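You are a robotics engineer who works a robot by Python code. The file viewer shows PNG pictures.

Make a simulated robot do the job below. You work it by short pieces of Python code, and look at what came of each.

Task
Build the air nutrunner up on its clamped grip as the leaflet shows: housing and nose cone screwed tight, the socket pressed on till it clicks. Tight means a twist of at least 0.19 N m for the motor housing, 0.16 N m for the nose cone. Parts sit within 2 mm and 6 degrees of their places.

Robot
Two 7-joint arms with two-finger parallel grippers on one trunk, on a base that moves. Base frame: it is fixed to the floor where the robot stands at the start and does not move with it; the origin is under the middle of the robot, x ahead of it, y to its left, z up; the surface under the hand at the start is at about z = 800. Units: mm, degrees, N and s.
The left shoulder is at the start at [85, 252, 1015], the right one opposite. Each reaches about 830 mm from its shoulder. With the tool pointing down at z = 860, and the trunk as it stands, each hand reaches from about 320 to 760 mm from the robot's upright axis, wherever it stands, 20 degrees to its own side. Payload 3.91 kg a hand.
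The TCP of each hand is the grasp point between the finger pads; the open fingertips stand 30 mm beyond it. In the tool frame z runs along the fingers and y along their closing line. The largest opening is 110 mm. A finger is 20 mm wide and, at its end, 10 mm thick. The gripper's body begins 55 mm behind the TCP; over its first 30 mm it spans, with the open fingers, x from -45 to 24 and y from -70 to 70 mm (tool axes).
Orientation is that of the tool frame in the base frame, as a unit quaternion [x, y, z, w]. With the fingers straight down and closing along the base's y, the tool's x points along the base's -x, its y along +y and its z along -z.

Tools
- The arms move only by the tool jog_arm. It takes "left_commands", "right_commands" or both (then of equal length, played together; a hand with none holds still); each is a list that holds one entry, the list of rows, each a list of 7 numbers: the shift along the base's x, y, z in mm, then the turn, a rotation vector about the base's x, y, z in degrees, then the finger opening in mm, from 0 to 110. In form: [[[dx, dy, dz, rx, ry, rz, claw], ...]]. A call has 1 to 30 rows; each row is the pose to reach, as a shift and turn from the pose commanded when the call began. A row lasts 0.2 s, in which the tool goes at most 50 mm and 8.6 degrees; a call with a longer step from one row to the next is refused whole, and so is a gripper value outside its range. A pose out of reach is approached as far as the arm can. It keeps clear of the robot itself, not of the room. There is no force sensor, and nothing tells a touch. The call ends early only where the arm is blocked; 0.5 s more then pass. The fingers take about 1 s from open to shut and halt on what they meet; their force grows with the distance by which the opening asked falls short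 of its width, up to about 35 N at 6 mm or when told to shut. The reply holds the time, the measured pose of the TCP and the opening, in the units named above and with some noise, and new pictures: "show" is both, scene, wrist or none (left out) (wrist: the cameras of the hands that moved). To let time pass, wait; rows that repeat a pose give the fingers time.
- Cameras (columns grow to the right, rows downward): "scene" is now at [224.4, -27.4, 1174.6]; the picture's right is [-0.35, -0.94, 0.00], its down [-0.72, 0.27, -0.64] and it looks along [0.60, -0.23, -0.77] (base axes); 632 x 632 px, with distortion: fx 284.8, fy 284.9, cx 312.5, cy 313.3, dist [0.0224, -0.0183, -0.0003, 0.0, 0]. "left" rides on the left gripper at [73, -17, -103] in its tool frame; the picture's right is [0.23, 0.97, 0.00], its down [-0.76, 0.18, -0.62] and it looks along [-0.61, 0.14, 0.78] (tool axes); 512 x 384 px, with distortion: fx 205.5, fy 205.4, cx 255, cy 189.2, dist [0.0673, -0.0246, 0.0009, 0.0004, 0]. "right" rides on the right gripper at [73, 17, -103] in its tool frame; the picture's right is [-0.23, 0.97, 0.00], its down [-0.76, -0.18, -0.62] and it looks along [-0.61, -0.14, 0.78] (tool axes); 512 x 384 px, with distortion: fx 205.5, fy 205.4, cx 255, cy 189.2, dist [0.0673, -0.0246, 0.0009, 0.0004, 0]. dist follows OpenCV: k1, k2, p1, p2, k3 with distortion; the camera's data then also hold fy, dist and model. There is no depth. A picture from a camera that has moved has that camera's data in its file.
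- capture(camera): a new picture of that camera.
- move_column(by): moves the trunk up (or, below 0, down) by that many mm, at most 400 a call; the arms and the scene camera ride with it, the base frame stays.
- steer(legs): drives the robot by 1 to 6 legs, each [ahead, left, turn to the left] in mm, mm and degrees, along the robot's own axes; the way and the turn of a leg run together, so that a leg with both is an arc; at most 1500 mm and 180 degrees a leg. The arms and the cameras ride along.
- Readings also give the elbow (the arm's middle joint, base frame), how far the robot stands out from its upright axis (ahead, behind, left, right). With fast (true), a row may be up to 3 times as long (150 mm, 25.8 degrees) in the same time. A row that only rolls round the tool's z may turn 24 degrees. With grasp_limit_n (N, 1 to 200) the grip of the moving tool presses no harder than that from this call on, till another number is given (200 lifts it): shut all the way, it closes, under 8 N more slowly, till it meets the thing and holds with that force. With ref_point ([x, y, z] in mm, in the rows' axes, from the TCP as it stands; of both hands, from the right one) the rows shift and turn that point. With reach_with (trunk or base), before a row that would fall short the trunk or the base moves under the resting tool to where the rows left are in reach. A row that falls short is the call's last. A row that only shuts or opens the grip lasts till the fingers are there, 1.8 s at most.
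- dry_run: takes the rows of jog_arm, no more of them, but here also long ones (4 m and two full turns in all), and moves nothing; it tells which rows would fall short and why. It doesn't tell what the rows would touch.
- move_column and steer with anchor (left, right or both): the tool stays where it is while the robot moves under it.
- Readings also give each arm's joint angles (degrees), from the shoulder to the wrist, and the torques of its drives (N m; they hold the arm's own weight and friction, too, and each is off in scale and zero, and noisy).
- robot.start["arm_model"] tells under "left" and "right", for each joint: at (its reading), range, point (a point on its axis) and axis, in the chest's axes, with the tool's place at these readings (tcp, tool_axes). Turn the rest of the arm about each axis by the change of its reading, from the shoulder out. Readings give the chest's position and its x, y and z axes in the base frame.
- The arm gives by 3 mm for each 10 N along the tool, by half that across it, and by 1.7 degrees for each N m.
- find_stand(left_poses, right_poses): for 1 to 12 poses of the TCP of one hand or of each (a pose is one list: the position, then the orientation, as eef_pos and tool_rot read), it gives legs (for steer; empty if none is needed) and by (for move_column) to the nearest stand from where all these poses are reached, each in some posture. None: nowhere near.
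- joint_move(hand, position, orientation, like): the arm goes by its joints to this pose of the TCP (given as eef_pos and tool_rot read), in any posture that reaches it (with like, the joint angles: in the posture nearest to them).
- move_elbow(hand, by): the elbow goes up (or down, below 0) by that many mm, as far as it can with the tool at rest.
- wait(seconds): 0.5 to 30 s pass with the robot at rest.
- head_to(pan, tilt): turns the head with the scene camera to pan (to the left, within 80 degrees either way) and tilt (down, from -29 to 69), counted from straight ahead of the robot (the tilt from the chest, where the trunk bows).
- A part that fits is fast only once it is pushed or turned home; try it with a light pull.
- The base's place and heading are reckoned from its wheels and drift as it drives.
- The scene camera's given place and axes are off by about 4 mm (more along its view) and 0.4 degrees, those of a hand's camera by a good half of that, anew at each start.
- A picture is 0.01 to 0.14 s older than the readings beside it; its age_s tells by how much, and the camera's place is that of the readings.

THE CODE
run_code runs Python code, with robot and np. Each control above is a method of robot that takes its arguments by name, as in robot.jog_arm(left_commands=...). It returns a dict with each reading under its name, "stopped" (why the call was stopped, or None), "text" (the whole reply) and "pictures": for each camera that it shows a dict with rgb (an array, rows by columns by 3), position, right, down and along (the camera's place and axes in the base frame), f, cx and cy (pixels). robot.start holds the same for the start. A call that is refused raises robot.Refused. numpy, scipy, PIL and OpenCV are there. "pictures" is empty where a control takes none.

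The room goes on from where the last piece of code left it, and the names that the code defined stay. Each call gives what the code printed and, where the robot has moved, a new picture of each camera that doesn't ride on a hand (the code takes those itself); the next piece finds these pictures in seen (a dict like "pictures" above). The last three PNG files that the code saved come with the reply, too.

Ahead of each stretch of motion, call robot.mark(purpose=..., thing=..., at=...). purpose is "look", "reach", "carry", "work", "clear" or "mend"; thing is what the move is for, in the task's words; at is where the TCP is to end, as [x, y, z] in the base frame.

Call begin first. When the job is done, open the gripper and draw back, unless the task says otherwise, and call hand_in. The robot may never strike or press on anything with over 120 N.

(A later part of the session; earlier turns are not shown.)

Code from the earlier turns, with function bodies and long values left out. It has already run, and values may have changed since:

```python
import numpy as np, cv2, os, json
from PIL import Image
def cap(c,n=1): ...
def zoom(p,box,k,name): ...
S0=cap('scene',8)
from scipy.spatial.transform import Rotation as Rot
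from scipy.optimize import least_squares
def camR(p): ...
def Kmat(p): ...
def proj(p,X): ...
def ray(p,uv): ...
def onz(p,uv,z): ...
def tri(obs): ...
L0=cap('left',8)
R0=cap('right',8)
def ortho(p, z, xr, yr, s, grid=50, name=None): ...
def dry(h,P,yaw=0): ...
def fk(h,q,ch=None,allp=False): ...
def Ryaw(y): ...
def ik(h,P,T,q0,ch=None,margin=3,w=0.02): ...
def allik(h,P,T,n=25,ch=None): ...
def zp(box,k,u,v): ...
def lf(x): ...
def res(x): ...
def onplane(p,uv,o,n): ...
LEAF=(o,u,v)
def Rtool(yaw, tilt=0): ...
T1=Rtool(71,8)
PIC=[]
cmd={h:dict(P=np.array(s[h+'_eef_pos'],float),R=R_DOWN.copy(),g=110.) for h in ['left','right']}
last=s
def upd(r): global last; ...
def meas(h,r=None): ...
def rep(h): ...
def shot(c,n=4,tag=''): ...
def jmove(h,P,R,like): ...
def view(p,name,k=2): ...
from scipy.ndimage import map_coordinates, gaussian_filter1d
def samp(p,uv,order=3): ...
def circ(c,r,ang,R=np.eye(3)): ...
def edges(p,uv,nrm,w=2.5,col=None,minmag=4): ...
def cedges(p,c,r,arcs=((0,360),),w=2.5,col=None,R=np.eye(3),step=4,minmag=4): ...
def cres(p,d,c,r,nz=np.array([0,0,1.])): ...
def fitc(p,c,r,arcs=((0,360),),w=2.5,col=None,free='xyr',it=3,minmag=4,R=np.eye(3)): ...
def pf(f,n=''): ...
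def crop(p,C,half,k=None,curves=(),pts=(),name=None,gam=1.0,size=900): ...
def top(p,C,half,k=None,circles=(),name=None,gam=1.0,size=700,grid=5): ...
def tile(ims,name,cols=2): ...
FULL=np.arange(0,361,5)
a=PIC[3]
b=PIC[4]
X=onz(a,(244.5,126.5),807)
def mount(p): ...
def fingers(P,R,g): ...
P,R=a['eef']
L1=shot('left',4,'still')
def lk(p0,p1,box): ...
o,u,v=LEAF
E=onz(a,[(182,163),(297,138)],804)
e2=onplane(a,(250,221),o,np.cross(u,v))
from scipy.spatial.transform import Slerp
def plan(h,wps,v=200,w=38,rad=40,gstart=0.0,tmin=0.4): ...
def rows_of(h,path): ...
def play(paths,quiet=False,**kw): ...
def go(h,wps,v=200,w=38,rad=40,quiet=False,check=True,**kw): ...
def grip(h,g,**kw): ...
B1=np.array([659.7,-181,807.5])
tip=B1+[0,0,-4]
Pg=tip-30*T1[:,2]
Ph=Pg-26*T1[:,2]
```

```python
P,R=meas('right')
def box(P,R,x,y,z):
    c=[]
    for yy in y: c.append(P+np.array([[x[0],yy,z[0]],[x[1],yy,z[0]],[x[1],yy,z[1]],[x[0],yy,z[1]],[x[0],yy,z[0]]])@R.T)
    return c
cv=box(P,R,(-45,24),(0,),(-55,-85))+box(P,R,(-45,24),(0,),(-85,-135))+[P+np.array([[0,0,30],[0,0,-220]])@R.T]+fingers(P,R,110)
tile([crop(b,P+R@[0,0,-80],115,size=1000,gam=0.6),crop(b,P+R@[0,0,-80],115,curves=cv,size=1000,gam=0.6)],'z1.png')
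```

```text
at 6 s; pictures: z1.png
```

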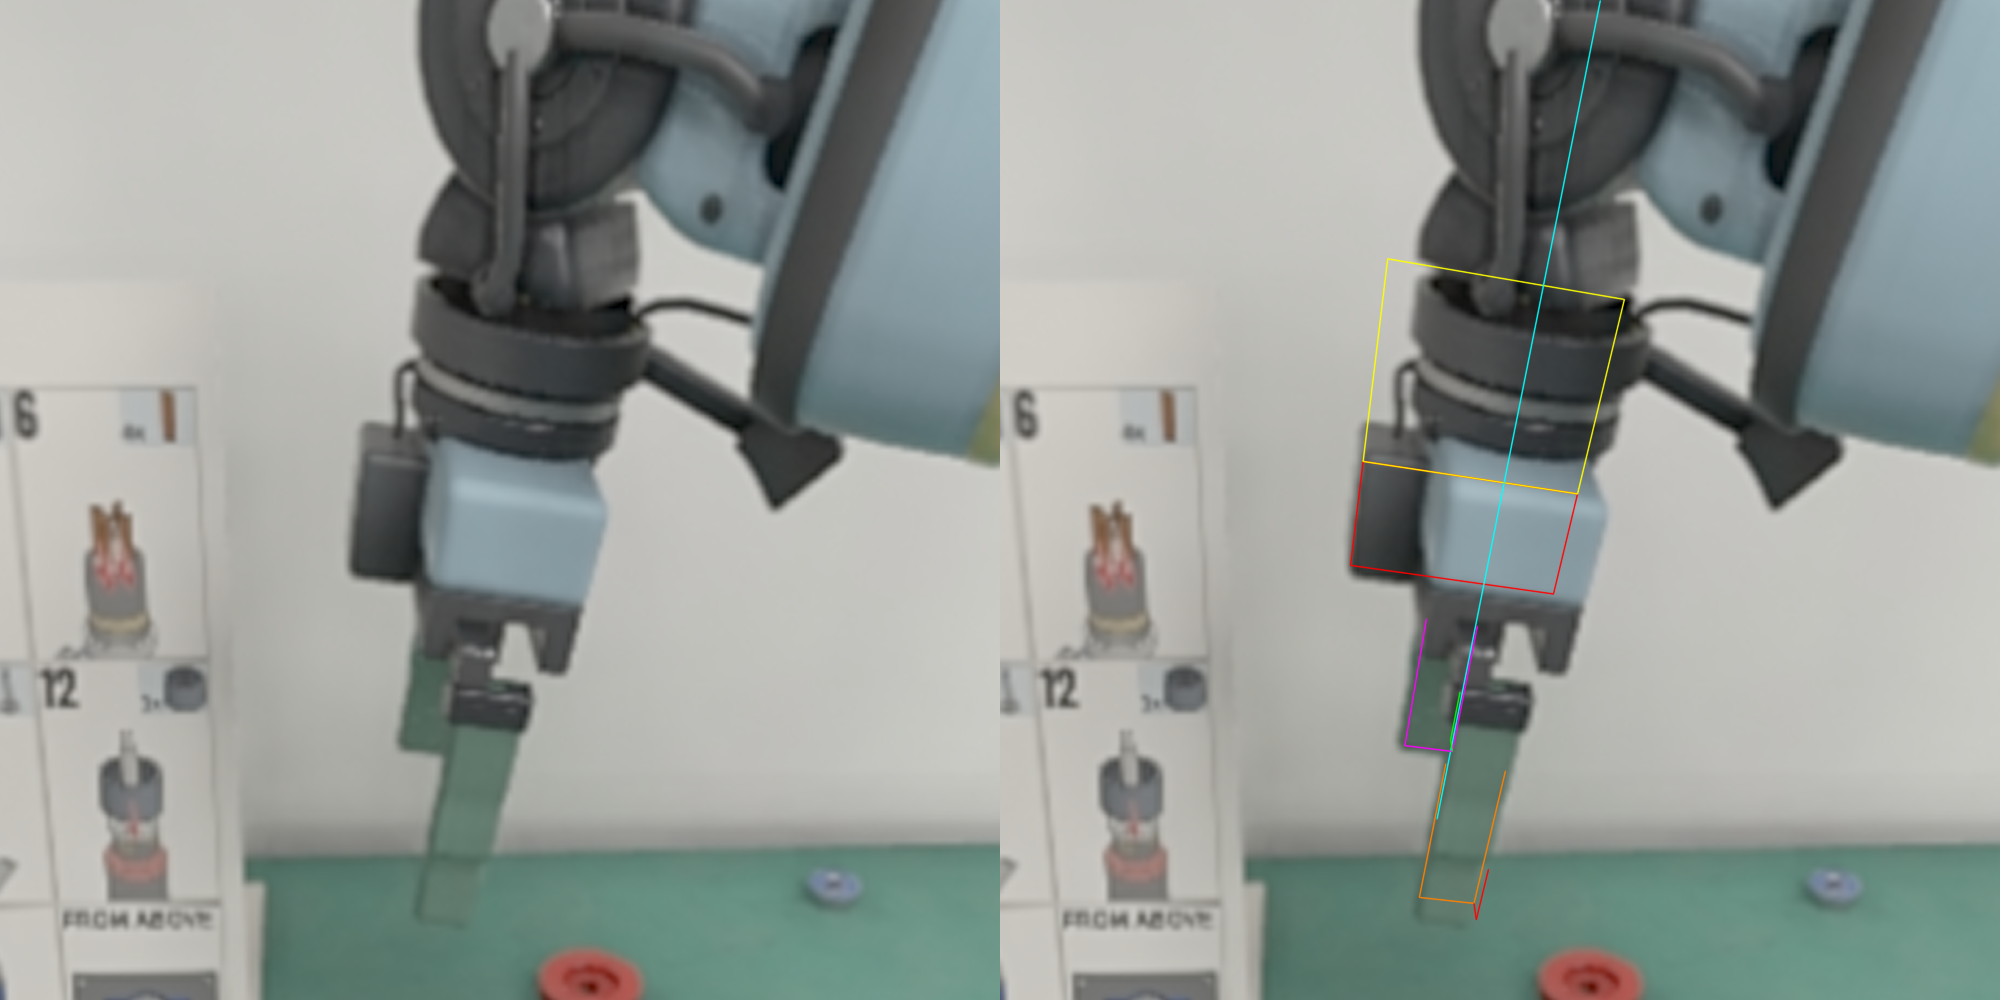

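```python
T1=Rtool(71,11)
tip=B1+[0,0,-3]
Pg=tip-30*T1[:,2];Ph=Pg-22*T1[:,2]
for Pq in(Ph,Pg): print([round(float((Pq+T1@[-45,0,z]-o)@u),1) for z in(-55,-85)])
robot.mark(purpose='reach',thing='first bearing',at=Pg.round(1).tolist())
go('right',[(Ph-25*T1[:,2],T1,44),(Ph,T1,44)],v=120)
a2=shot('right',4,'hover brg1');b=shot('scene',4)
print(*mount(a2))
view(a2,'z1.png')
P,R=a2['eef']
crop(a2,P+R@[0,0,35],55,curves=fingers(P,R,last['right_opening']),size=1100,gam=0.7,name='z2.png')
crop(b,P+R@[0,0,-40],70,size=900,gam=0.7,name='z3.png')
pf(fitc(a2,B1,13,w=3,col=(-1,-1,-1)))
```

```text
[-24.3, -30.0]
[-20.1, -25.8]
NOTE ["right joints allow a turn about the tool's z of: [20.0, -320.0]"]
right t 7.9 pos [ 656.7 -189.8  854.8] err [ 0.23  0.58 -0.74] rot err [ 0.12  0.1  -0.03] open 44.4 stopped None
   q [128.3, 30.2, -91.5, 68.9, -81.3, 82.0, 147.5] tau [20.5, 0.98, 7.4, -1.19, 0.05, 0.05, 0.0] chest [68.5, 0.9, 1028.6] [-3.2, 0.6, 0.3]
[  72.78   17.4  -102.87] [[-0.23  0.97  0.  ]
 [-0.76 -0.18 -0.62]
 [-0.6  -0.14  0.78]]
 c [ 659.85 -182.53  807.5 ] r 13.07 rms 0.08 med 0.04 n 90
at 8 s; pictures: scene, z1.png, z2.png, z3.png
```

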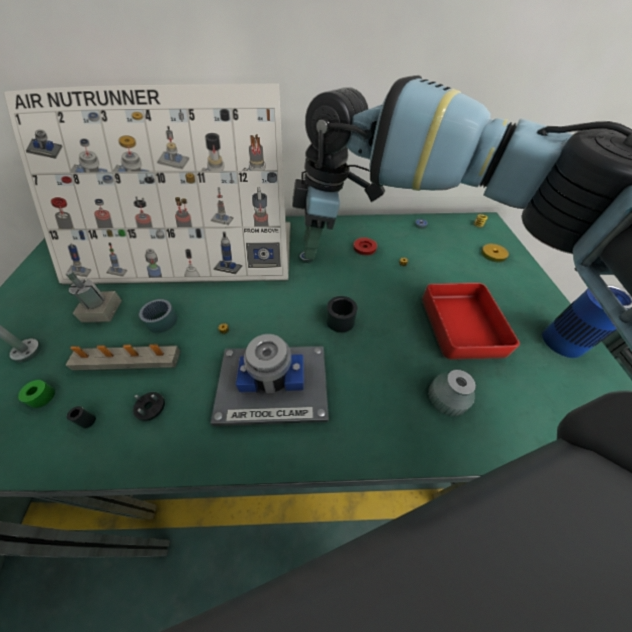

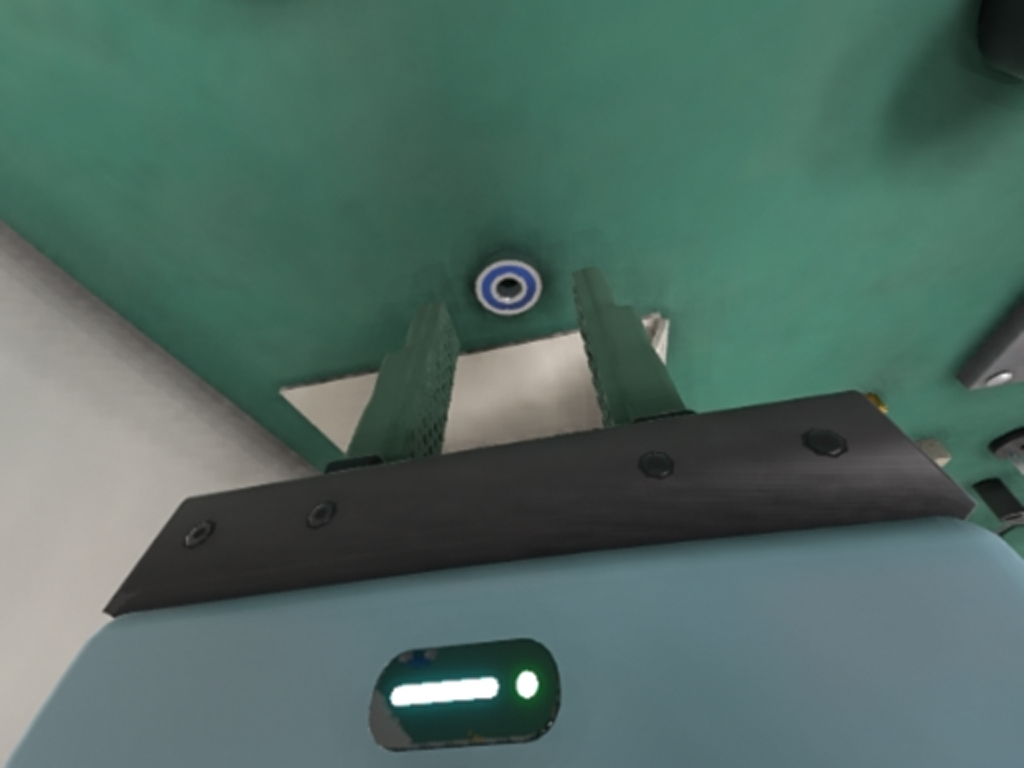

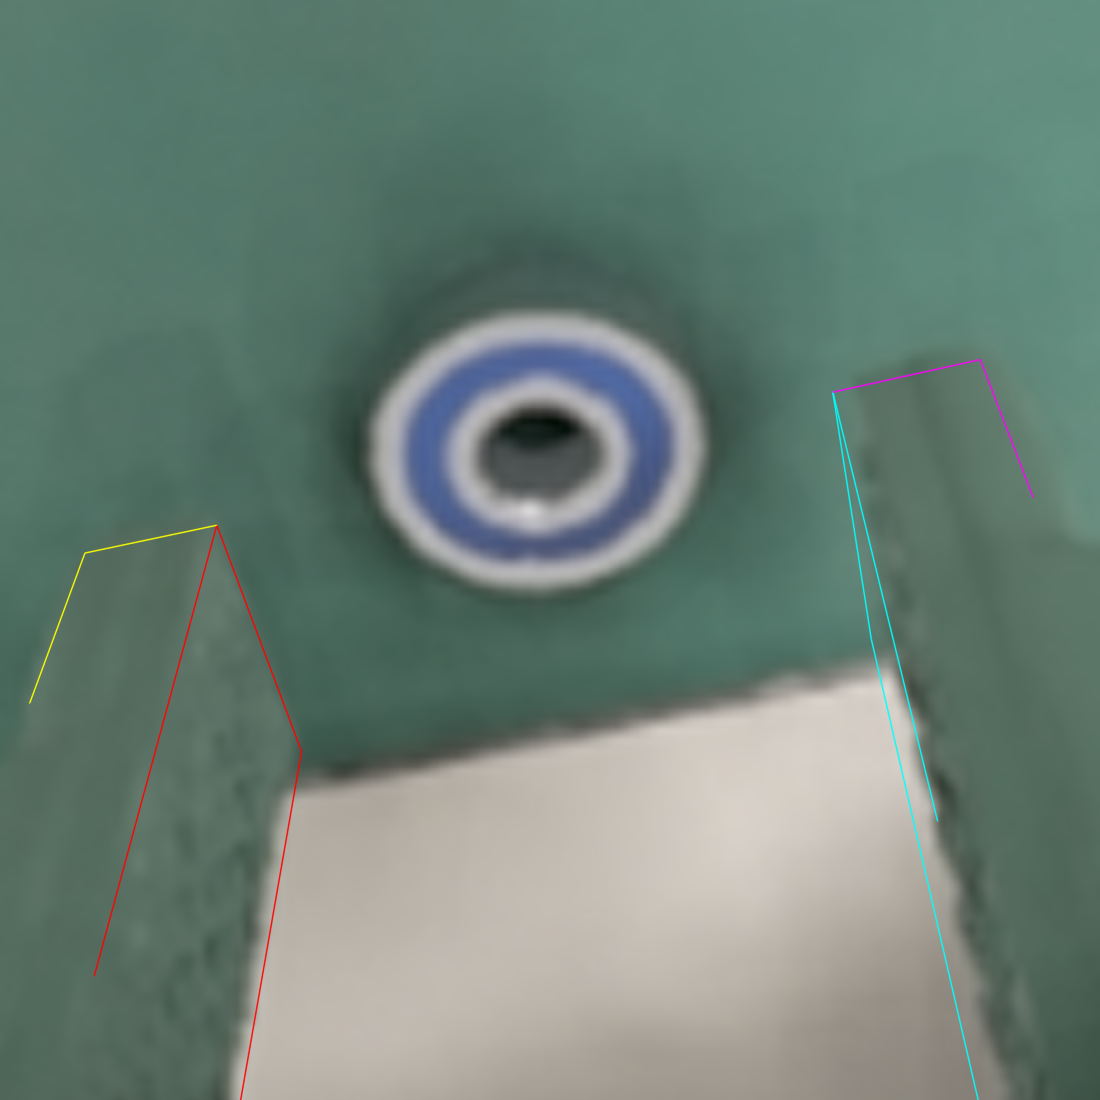

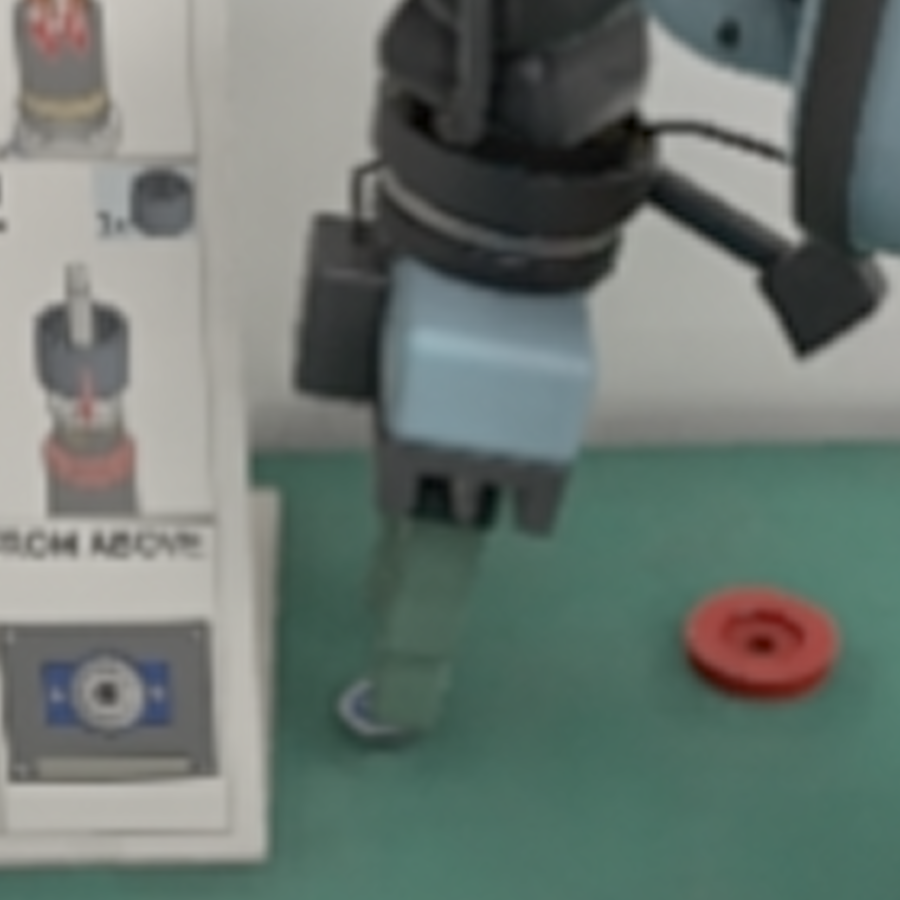

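```python
def nominal(h):
    sg=1 if h=='right' else -1
    az=np.radians(13.14)*sg; el=np.radians(38.55)
    right=np.array([-np.sin(az),np.cos(az),0]); along=np.array([-np.sin(el)*np.cos(az),-np.sin(el)*np.sin(az),np.cos(el)])
    return np.array([73.,17.*sg,-103.]),np.array([right,np.cross(along,right),along])
MC={'left':np.zeros(6),'right':np.zeros(6),'scene':np.zeros(6)}
def given(p):
    if 'given' not in p: p['given']=(np.array(p['position'],float),camR(p))
    return p['given']
def toolpose(p):
    t,M=nominal(p['cam']);c,C=given(p);R=C.T@M; return c-R@t,R
def setcam(p,c,C):
    q=dict(p);q['position']=c;q['right'],q['down'],q['along']=C;return q
def toolcam(p,x=None):
    x=MC[p['cam']] if x is None else x
    t,M=nominal(p['cam']); samp(p,np.zeros((1,2))); given(p)
    return setcam(p,t+x[:3],M@Rot.from_rotvec(x[3:6],degrees=True).as_matrix().T)
def basecam(p,x=None,dP=np.zeros(3)):
    x=MC[p['cam']] if x is None else x
    samp(p,np.zeros((1,2)))
    if p['cam']=='scene':
        c,C=given(p); return setcam(p,c+C.T@x[:3]+dP,Rot.from_rotvec(x[3:6],degrees=True).as_matrix()@C)
    P,R=toolpose(p);q=toolcam(p,x); return setcam(p,P+dP+R@q['position'],camR(q)@R.T)
for p in (R0,a,a2,L0):
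    P,R=toolpose(p);print(P-p['eef'][0],Rot.from_matrix(R@p['eef'][1].T).as_rotvec(degrees=True),'vs cmd',P-p['cmd']['P'],Rot.from_matrix(R@p['cmd']['R'].T).as_rotvec(degrees=True))
def enh(p,uv,half,size=600):
    o=crop(p,uv,half,size=size).astype(np.float32)
    m=np.median(o.reshape(-1,3),0); return np.clip((o-m)*4+128,0,255).astype(np.uint8)
ims=[]
for p in (R0,a,a2):
    q=toolcam(p)
    for sg in(-1,1): ims.append(enh(q,np.array([0,sg*(p['open']/2+3),25]),25,500))
tile(ims,'z1.png',2)
```

```text
[-0.11  0.04 -1.72] [ 0.03  0.01 -0.12] vs cmd [-0.11  0.04 -1.72] [ 0.03  0.01 -0.  ]
[-0.63  1.34 -0.3 ] [ 0.   -0.04 -0.  ] vs cmd [-1.33  1.14 -0.1 ] [ 0.    0.08 -0.17]
[-0.11 -0.01 -0.33] [-0.19 -0.04 -0.09] vs cmd [ 0.12  0.57 -1.07] [-0.07  0.06 -0.12]
[-0.46 -2.51  1.32] [-0.01 -0.14  0.  ] vs cmd [-0.46 -2.51  1.32] [-0.01 -0.02  0.  ]
at 8 s; pictures: z1.png
```

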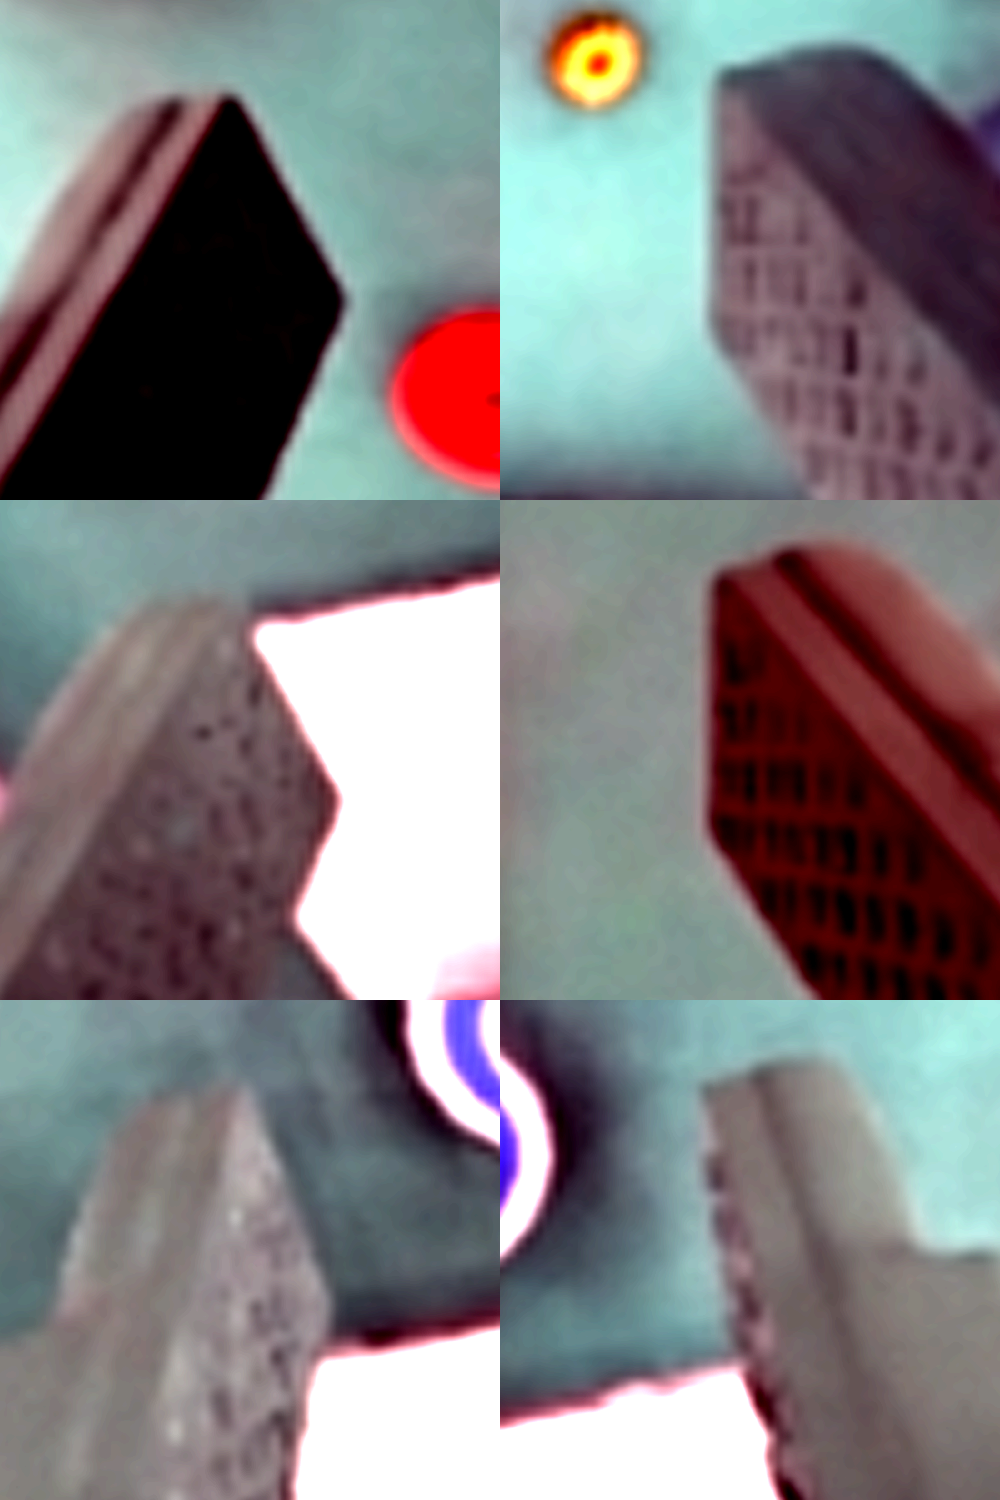

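```python
r=robot.dry_run(right_commands=[[[0,0,0,0,0,0,44]]]);print(r.keys())
obsF=[]
def addF(p,sg,front,rear,g=None):
    q=toolcam(p,np.zeros(6));c=proj(q,np.array([0,sg*(p['open']/2+3),25]))
    for xs,uv in((1,front),(-1,rear)):
        if uv is not None: obsF.append((p,sg,xs,c+(np.array(uv)-250)/10))
addF(R0,-1,(232,92),(347,302));addF(R0,1,(216,74),(211,330))
addF(a,-1,(233,95),(343,300));addF(a,1,(214,75),(209,330))
addF(a2,-1,(240,82),(333,305));addF(a2,1,(200,86),None)
def resF(x,h='right'):
    return np.concatenate([proj(toolcam(p,x[:6]),[xs*x[7],sg*(p['open']/2+x[6]),30])-uv for p,sg,xs,uv in obsF if p['cam']==h])
o_=least_squares(lambda x:np.r_[resF(x)/0.25,x[:3]/2,x[3:6]/0.2,x[6]/1.5,(x[7]-10)/0.5],np.r_[np.zeros(7),10])
print(o_.x,np.sqrt(np.diag(np.linalg.inv(o_.jac.T@o_.jac))),resF(o_.x))
MC['right']=o_.x[:6].copy()
for z in(803,805,807,809):
    for p in(R0,a,a2): pf(fitc(basecam(p),[660,-181,z],13,w=4,col=(-1,-1,-1)),'%d %s'%(z,p['tag']))
```

```text
dict_keys(['stopped', 'text', 'every row is in reach', 'pictures'])
[-1.69 -0.69  1.83 -0.02 -0.05  0.14  0.69  9.5 ] [0.51 0.47 0.53 0.15 0.19 0.09 0.18 0.07] [ 0.02  0.14 -0.18 -0.17 -0.15 -0.11 -0.11  0.19 -0.08 -0.16  0.22  0.03  0.05 -0.21  0.09  0.19  0.52  0.34 -0.5  -0.08  0.09 -0.13]
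803 start c [ 662.31 -182.37  803.  ] r 14.22 rms 0.27 med 0.23 n 90
803 above brg1 c [ 661.96 -178.14  803.  ] r 13.39 rms 0.09 med 0.05 n 90
803 hover brg1 c [ 662.42 -178.8   803.  ] r 13.38 rms 0.08 med 0.05 n 90
805 start c [ 660.83 -181.98  805.  ] r 14.16 rms 0.27 med 0.23 n 90
805 above brg1 c [ 661.32 -179.07  805.  ] r 13.28 rms 0.09 med 0.05 n 90
805 hover brg1 c [ 661.68 -180.11  805.  ] r 13.18 rms 0.08 med 0.04 n 90
807 start c [ 659.36 -181.59  807.  ] r 14.09 rms 0.27 med 0.23 n 90
807 above brg1 c [ 660.68 -180.    807.  ] r 13.16 rms 0.09 med 0.05 n 90
807 hover brg1 c [ 660.95 -181.42  807.  ] r 12.99 rms 0.08 med 0.04 n 90
809 start c [ 657.88 -181.2   809.  ] r 14.02 rms 0.27 med 0.22 n 90
809 above brg1 c [ 660.03 -180.93  809.  ] r 13.05 rms 0.09 med 0.05 n 90
809 hover brg1 c [ 660.22 -182.73  809.  ] r 12.79 rms 0.07 med 0.04 n 90
at 8 s; pictures: scene
```

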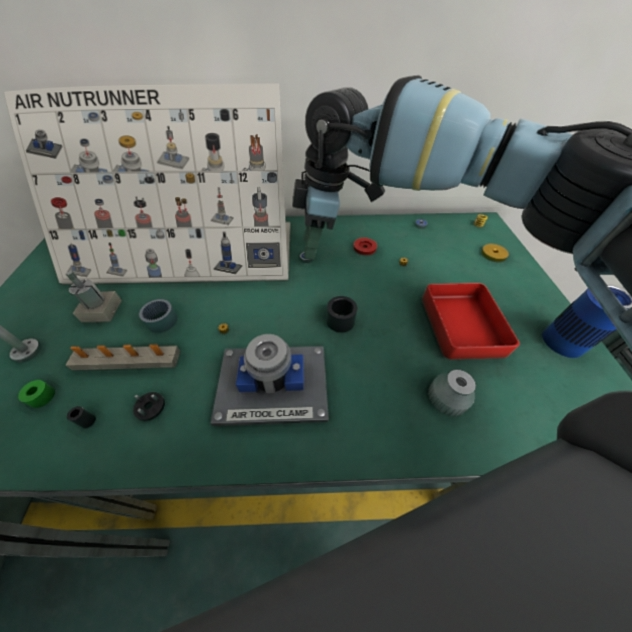

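```python
def off(p): return toolpose(p)[0]-p['cmd']['P']
B1=np.array([661.1,-181.1,806.5])
Pg=B1+[0,0,-3.5]-30*T1[:,2]-off(a2)
r=go('right',[(Pg,T1,36)],v=60,show='wrist')
pp=r['pictures']['right'];pp['cam']='right';print(toolpose(pp)[0]-meas('right')[0])
r=grip('right',0,grasp_limit_n=20,show='wrist')
pp=r['pictures']['right'];pp['cam']='right';print(toolpose(pp)[0]-meas('right')[0])
a3=shot('right',4,'grip brg1');print(toolpose(a3)[0]-meas('right')[0],off(a3))
q=toolcam(a3)
crop(q,np.array([0,0,28.]),35,size=900,gam=0.7,name='z1.png',curves=fingers(np.zeros(3),np.eye(3),26));
```

```text
NOTE ["right joints allow a turn about the tool's z of: [20.0, -320.0]"]
right t 9.0 pos [ 659.2 -186.9  834. ] err [0.09 0.19 0.48] rot err [0.13 0.09 0.03] open 36.0 stopped None
   q [126.3, 29.5, -92.0, 68.2, -82.3, 80.1, 147.2] tau [20.18, 1.61, 7.23, -0.87, 0.04, 0.05, 0.01] chest [68.5, 0.9, 1028.6] [-3.2, 0.6, 0.3]
[-0.43  0.22 -0.82]
NOTE ["right joints allow a turn about the tool's z of: [20.0, -320.0]"]
right t 10.3 pos [ 659.1 -187.1  833.9] err [-0.01 -0.01  0.38] rot err [ 0.12  0.1  -0.03] open 24.0 stopped None
   q [126.3, 29.5, -92.0, 68.2, -82.3, 80.1, 147.2] tau [20.23, 0.9, 7.34, -1.11, 0.09, 0.11, -0.02] chest [68.5, 0.9, 1028.6] [-3.2, 0.6, 0.3]
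[-0.3   0.21 -0.82]
[-0.3   0.21 -0.82] [-0.32  0.2  -0.44]
at 10 s; pictures: scene, z1.png
```

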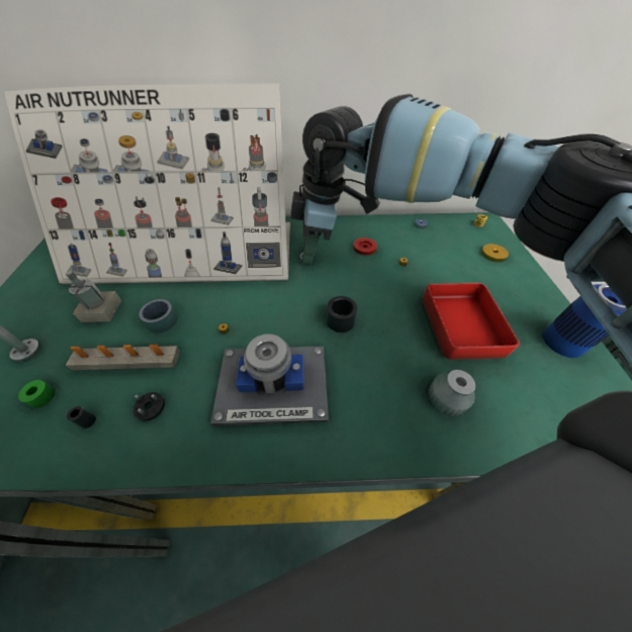

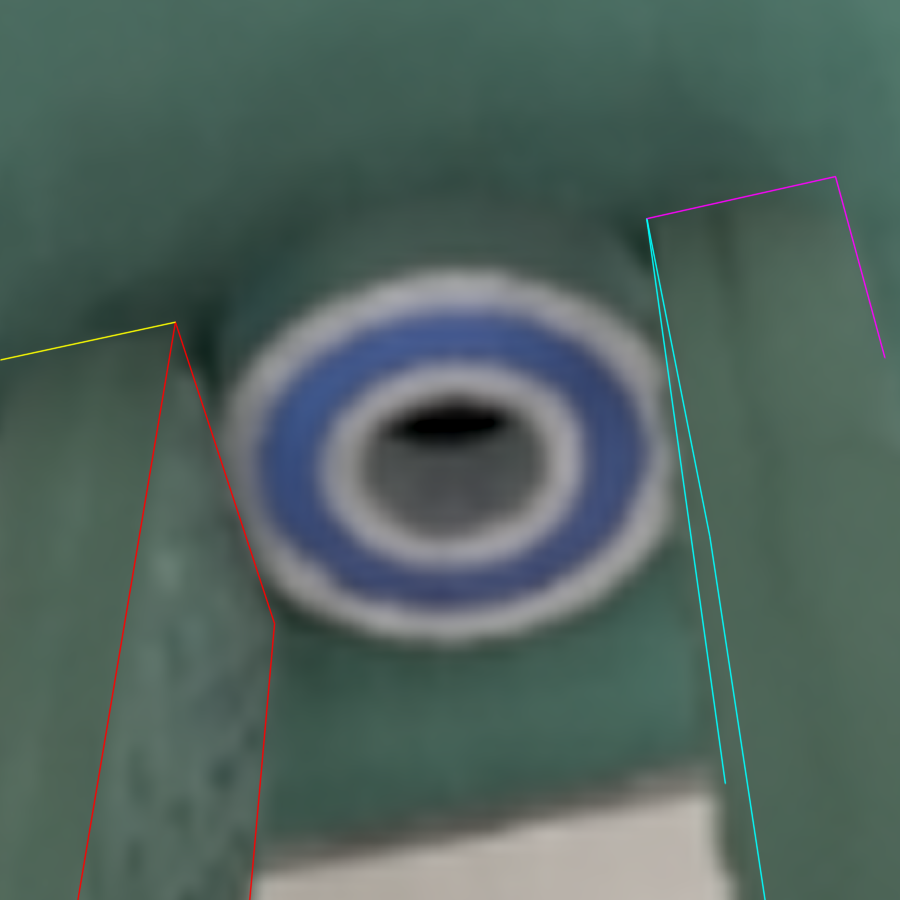

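```python
BLUE=np.array([-1,-0.7,0.3])
for p in(a2,a3):
    q=basecam(p)
    for z in(805,806.5,808):
        f0=fitc(q,[661,-181,z],13,w=3,col=(-1,-1,-1),arcs=((-60,20),(120,200)) if False else ((20,120),(200,300)))
        f1=fitc(q,f0['c'],10.7,w=1.5,col=-BLUE);f2=fitc(q,f0['c'],7.3,w=1.5,col=BLUE)
        print(p['tag'],z,f0['c'],'%.2f'%f0['r'],f1['c'],'%.2f'%f1['r'],f2['c'],'%.2f'%f2['r'])
P,R=toolpose(a3);print('in tool',R.T@(f1['c']-P))
tile([top(basecam(p),[424,-42,870],45,size=600) for p in(R0,S0,a)],'z1.png',3)
crop(S0,np.array([424,-42,850.]),45,size=900,name='z2.png');
```

```text
hover brg1 805 [ 661.68 -180.09  805.  ] 13.18 [ 661.65 -180.15  805.  ] 10.86 [ 661.64 -180.1   805.  ] 7.35
hover brg1 806.5 [ 661.13 -181.07  806.5 ] 13.03 [ 661.1  -181.13  806.5 ] 10.74 [ 661.09 -181.08  806.5 ] 7.27
hover brg1 808 [ 660.58 -182.06  808.  ] 12.89 [ 660.55 -182.11  808.  ] 10.62 [ 660.54 -182.06  808.  ] 7.19
grip brg1 805 [ 661.27 -180.2   805.  ] 13.20 [ 661.32 -180.2   805.  ] 10.93 [ 661.3  -180.19  805.  ] 7.35
grip brg1 806.5 [ 660.65 -181.33  806.5 ] 13.03 [ 660.7  -181.33  806.5 ] 10.79 [ 660.69 -181.32  806.5 ] 7.25
grip brg1 808 [ 660.03 -182.46  808.  ] 12.85 [ 660.09 -182.46  808.  ] 10.64 [ 660.07 -182.45  808.  ] 7.15
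in tool [ 0.23  0.18 25.5 ]
at 10 s; pictures: z1.png, z2.png
```

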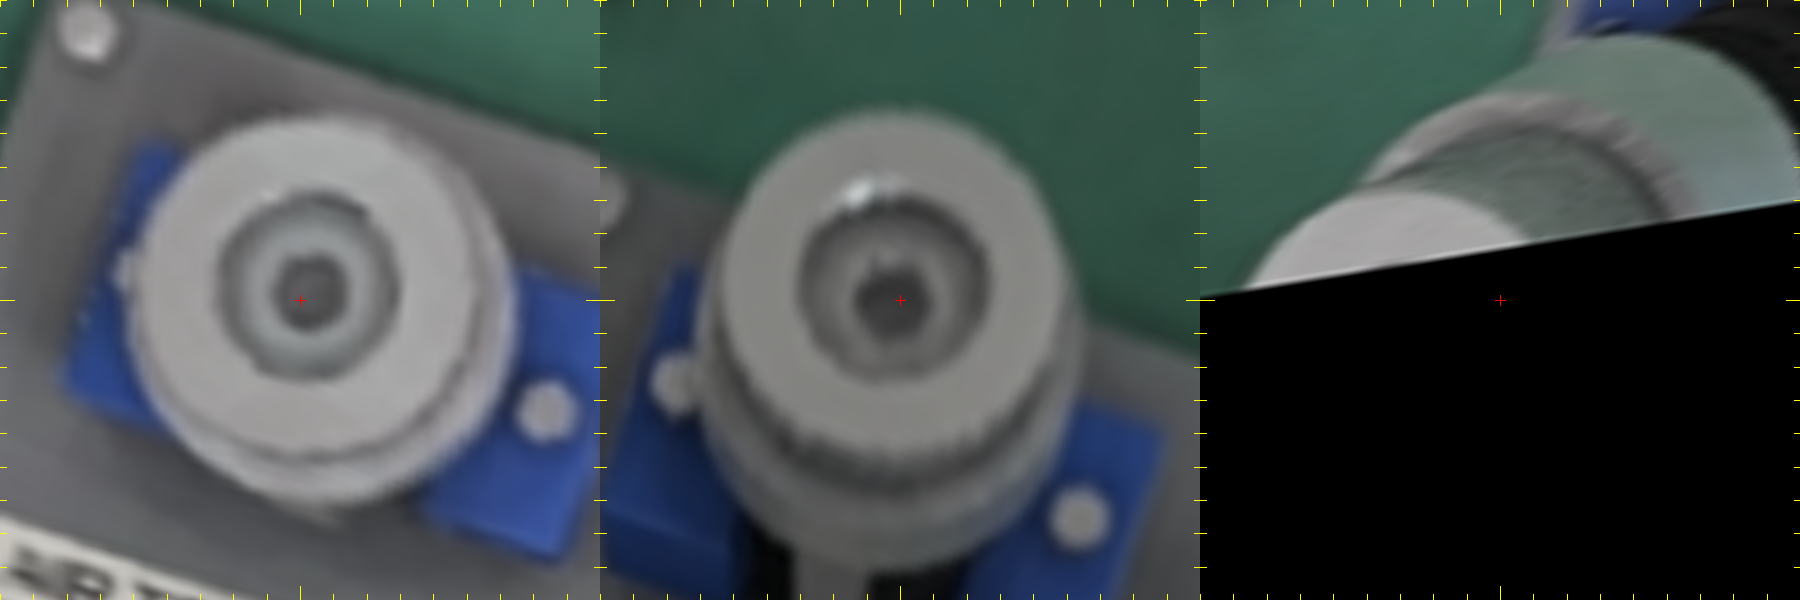

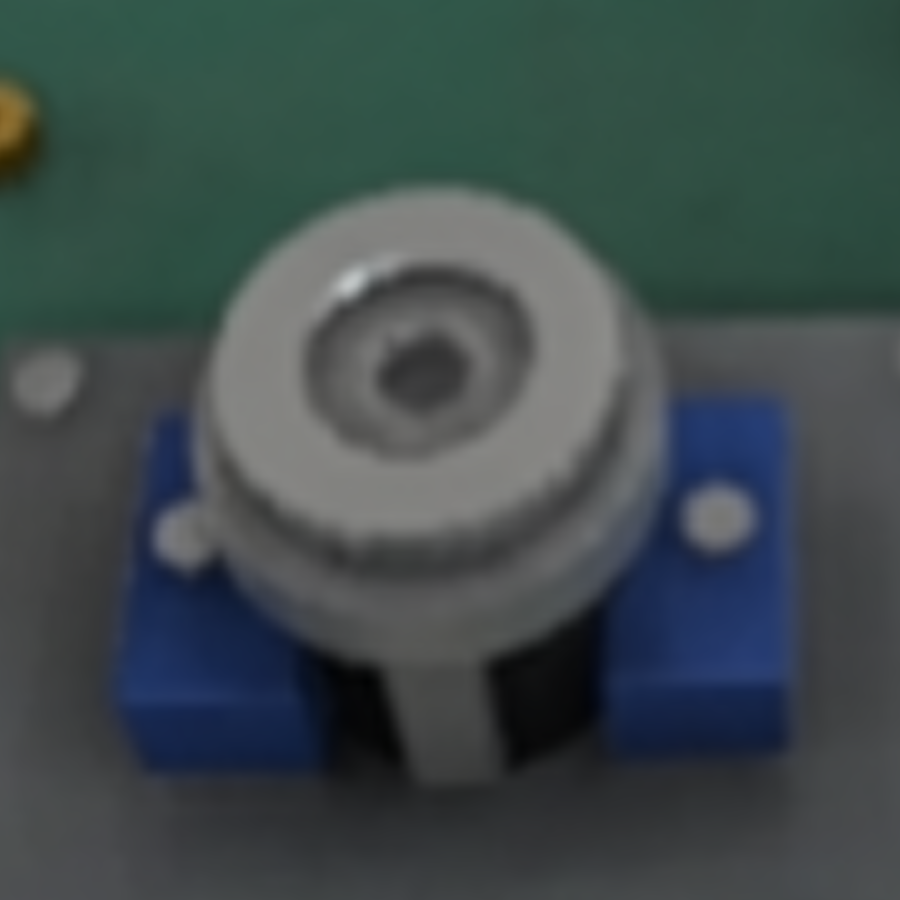

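```python
def mfit(obs,c,r,free='xyzr',it=3,w=2.5):
    # obs: list of (p,arcs,col)
    x=np.r_[np.array(c,float),r]; idx=['xyzr'.index(k) for k in free]
    for i in range(it):
        E=[cedges(p,x[:3],x[3],arcs,w if i==0 else 1.5,col) for p,arcs,col in obs]
        D=[ray(o[0],e) for o,e in zip(obs,E)]
        def f(v):
            y=x.copy();y[idx]=v
            return np.concatenate([cres(o[0],d,y[:3],y[3])*o[0]['f']/np.linalg.norm(o[0]['position']-y[:3]) for o,d in zip(obs,D)])
        o_=least_squares(f,x[idx],loss='soft_l1',f_scale=0.2);x[idx]=o_.x
    return dict(c=x[:3].copy(),r=x[3],e=E,rms=np.sqrt(np.mean(o_.fun**2)),med=np.median(np.abs(o_.fun)),n=len(o_.fun))
f=mfit([(basecam(R0),((0,360),),(-1,-1,-1)),(basecam(a),((-70,70),),(-1,-1,-1))],[423,-43.5,881],25,w=2);pf(f)
tile([crop(basecam(p),f['c'],35,curves=[circ(f['c'],f['r'],FULL)],size=600) for p in(R0,a,S0)],'z1.png',3)
```

```text
c [424.27 -44.12 880.15] r 24.54 rms 0.35 med 0.16 n 104
at 10 s; pictures: z1.png
```

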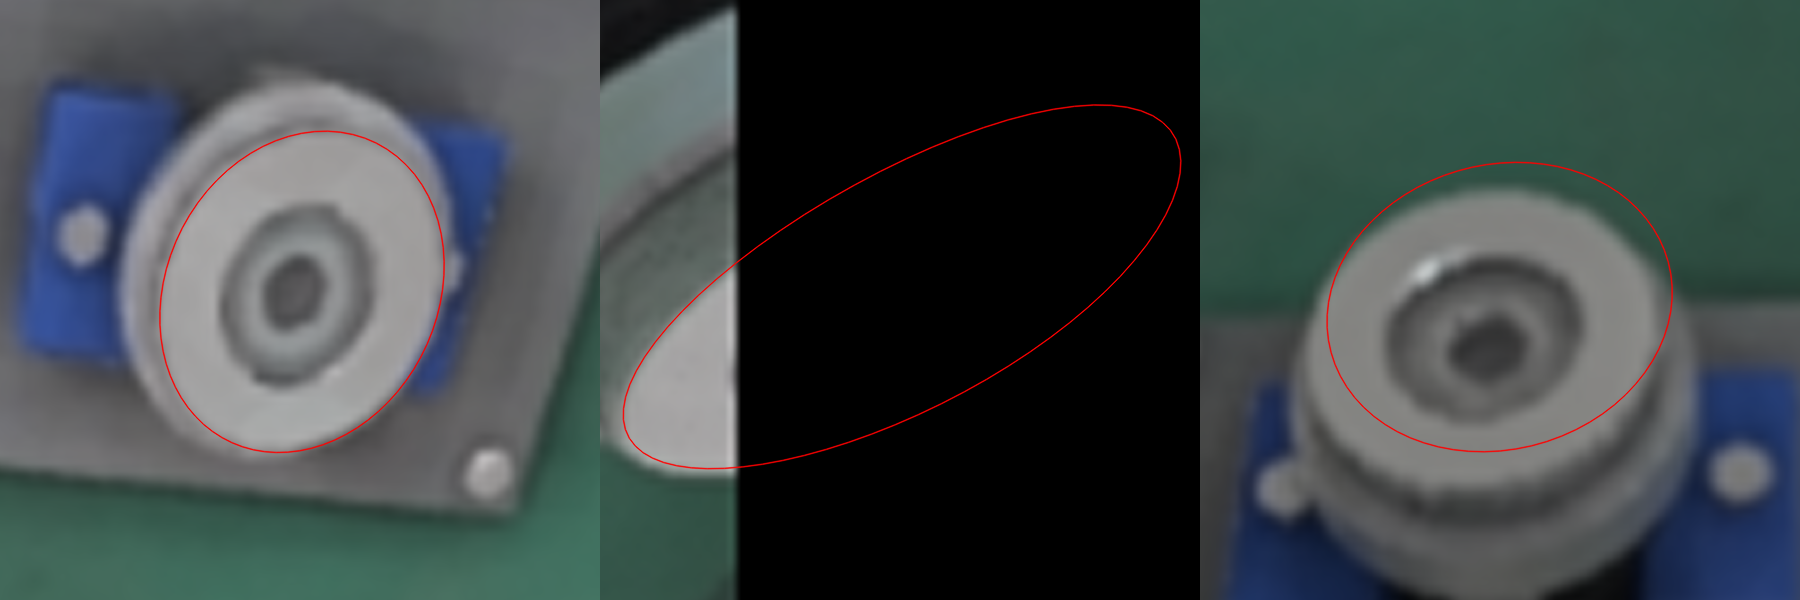

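```python
P,R=toolpose(a3); held=R.T@(np.array([660.7,-181.33,806.5])-P);print(held)
AX=np.array([424.3,-44.1]);ZG=880.
T2=Rtool(160,11)
Ph=np.r_[AX,ZG+8+22]-T2@held
robot.mark(purpose='carry',thing='first bearing',at=(Ph-[0,0,25]).round(1).tolist())
P0=cmd['right']['P']
go('right',[(P0-75*T1[:,2],T1),(Ph+[25,-15,25],Rtool(150,11)),(Ph,T2)],v=180)
a4=shot('right',4,'hover grip');b=shot('scene',4,'hover grip')
print(off(a4),toolpose(a4)[0]-meas('right')[0])
view(a4,'z1.png')
q=basecam(a4)
crop(q,np.r_[AX,ZG+10],50,size=1000,name='z2.png',curves=[circ(np.r_[AX,ZG],25,FULL)])
crop(b,np.r_[AX,ZG+10],45,size=900,name='z3.png');
```

```text
[-0.73 -0.04 27.21]
NOTE ["right joints allow a turn about the tool's z of: [90.0, -280.0]"]
right t 14.1 pos [429.1 -46.7 937. ] err [-0.74 -0.55  0.42] rot err [0.1  0.29 0.09] open 24.0 stopped None
   q [134.1, 23.0, -82.3, 104.5, -67.8, 96.2, 104.2] tau [16.47, 1.23, 7.89, -2.41, 0.31, 0.28, -0.05] chest [69.3, -0.3, 1027.0] [-3.2, 0.6, 0.3]
[-1.03  0.08 -0.75] [-0.29  0.63 -1.17]
at 14 s; pictures: scene, z1.png, z2.png, z3.png
```

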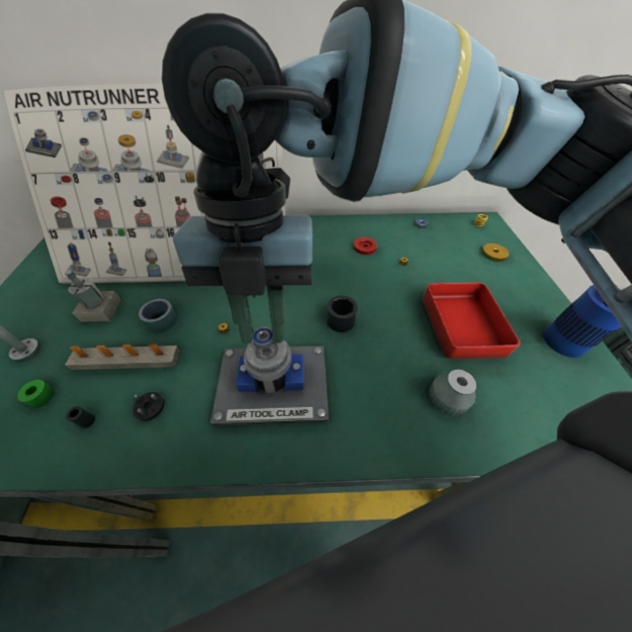

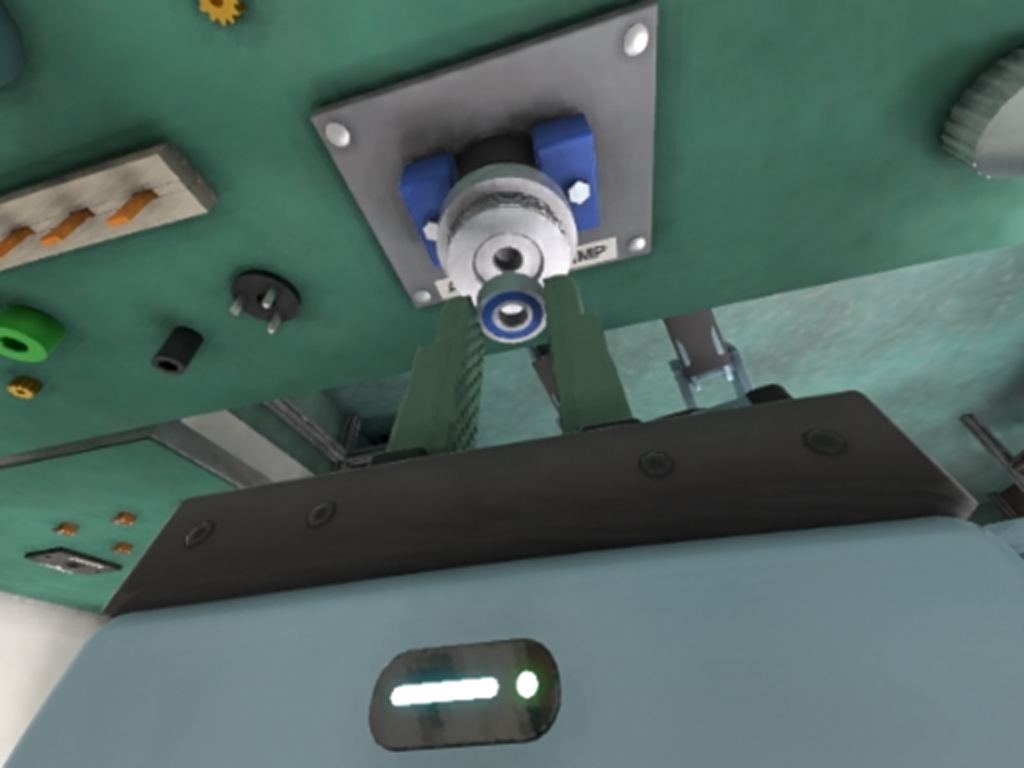

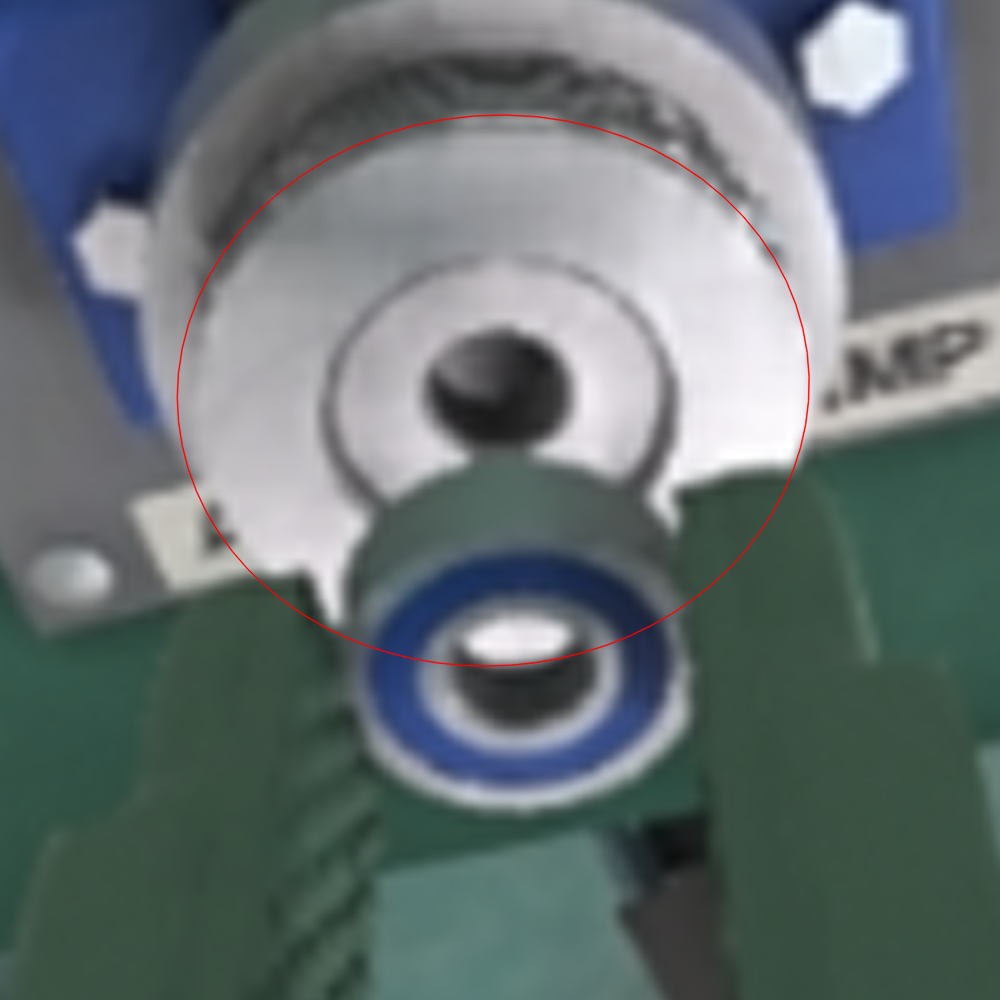

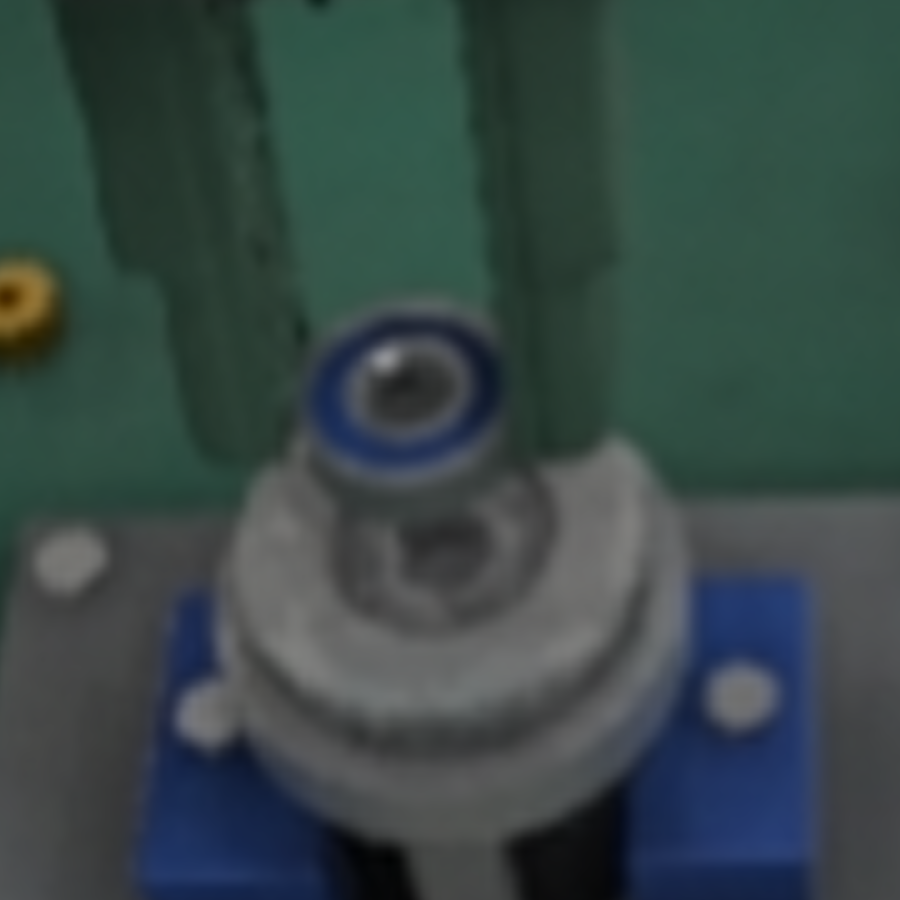

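```python
S1=[p for p in PIC if p['cam']=='scene'][-1]
feat={}
def F(n,obs,r,col):
    X,e=tri([(basecam(p),np.array(uv,float)) for p,uv in obs]); feat[n]=dict(X=X,r=r,col=col,obs=[(p,np.array(uv,float)) for p,uv in obs]);print(n,X,np.round(e,1).tolist())
br_=(-1,-1,-1);dk=(1,1,1)
F('s1',[(R0,(324,97)),(a4,(168.5,67)),(a,(419.5,163.5)),(a2,(499.5,189)),(S0,(228.6,352.5)),(L0,(28.5,20.5))],5,br_)
F('s2',[(R0,(255.3,90)),(a4,(318,20)),(a,(463.5,62)),(S0,(317.7,350))],5,br_)
F('s3',[(R0,(343,34.3)),(a4,(211,148)),(S0,(217.2,415.6))],5,br_)
F('s4',[(R0,(261.5,24.5)),(a4,(318,122)),(S0,(321,412.3))],5,br_)
F('h2',[(R0,(276.8,69.3)),(a4,(289.5,96)),(S0,(296,366))],4.5,br_)
F('hole',[(R0,(301.3,75.8)),(a4,(254,129)),(S0,(266.3,351.8))],5.5,dk)
F('brg',[(R0,(251.5,184.7)),(a,(244.5,126.5)),(a2,(254,143.5)),(S0,(306.5,255.3))],13,br_)
ims=[]
for n,f in feat.items():
    for i,(p,uv) in enumerate(f['obs']):
        q=basecam(p);c=onz(q,uv,f['X'][2]);g=fitc(q,c,f['r'],w=2,col=f['col'],free='xyr');f['obs'][i]=(p,proj(q,g['c']))
        im=crop(q,g['c'],12 if n!='brg' else 22,size=200,curves=[circ(g['c'],g['r'],FULL)]);cv2.putText(im,'%s %d %.1f'%(n,p['id'],g['r']),(3,14),0,0.5,(255,255,0));ims.append(im)
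tile(ims,'z1.png',7)
```

```text
s1 [482.54   5.82 810.32] [[0.7, -1.0], [0.1, 1.2], [0.5, -1.0], [4.3, 0.3], [2.3, -1.7], [3.9, 3.5]]
s2 [ 440.2  -118.74  809.19] [[0.6, -0.9], [-1.9, 0.6], [0.2, -1.1], [1.0, -1.3]]
s3 [393.99  37.92 807.2 ] [[1.2, -1.9], [-0.9, -0.5], [1.7, -1.2]]
s4 [350.91 -88.47 807.3 ] [[0.3, -1.6], [-1.2, -0.4], [1.1, -1.4]]
h2 [411.74 -76.   834.35] [[0.4, -1.4], [-1.7, -0.4], [1.3, -1.2]]
hole [422.95 -42.69 871.58] [[0.6, -1.4], [-1.8, -0.4], [1.5, -1.1]]
brg [ 661.05 -180.01  804.38] [[0.8, -0.1], [-0.5, -0.7], [0.6, -0.2], [0.5, -0.5]]
at 14 s; pictures: z1.png
```

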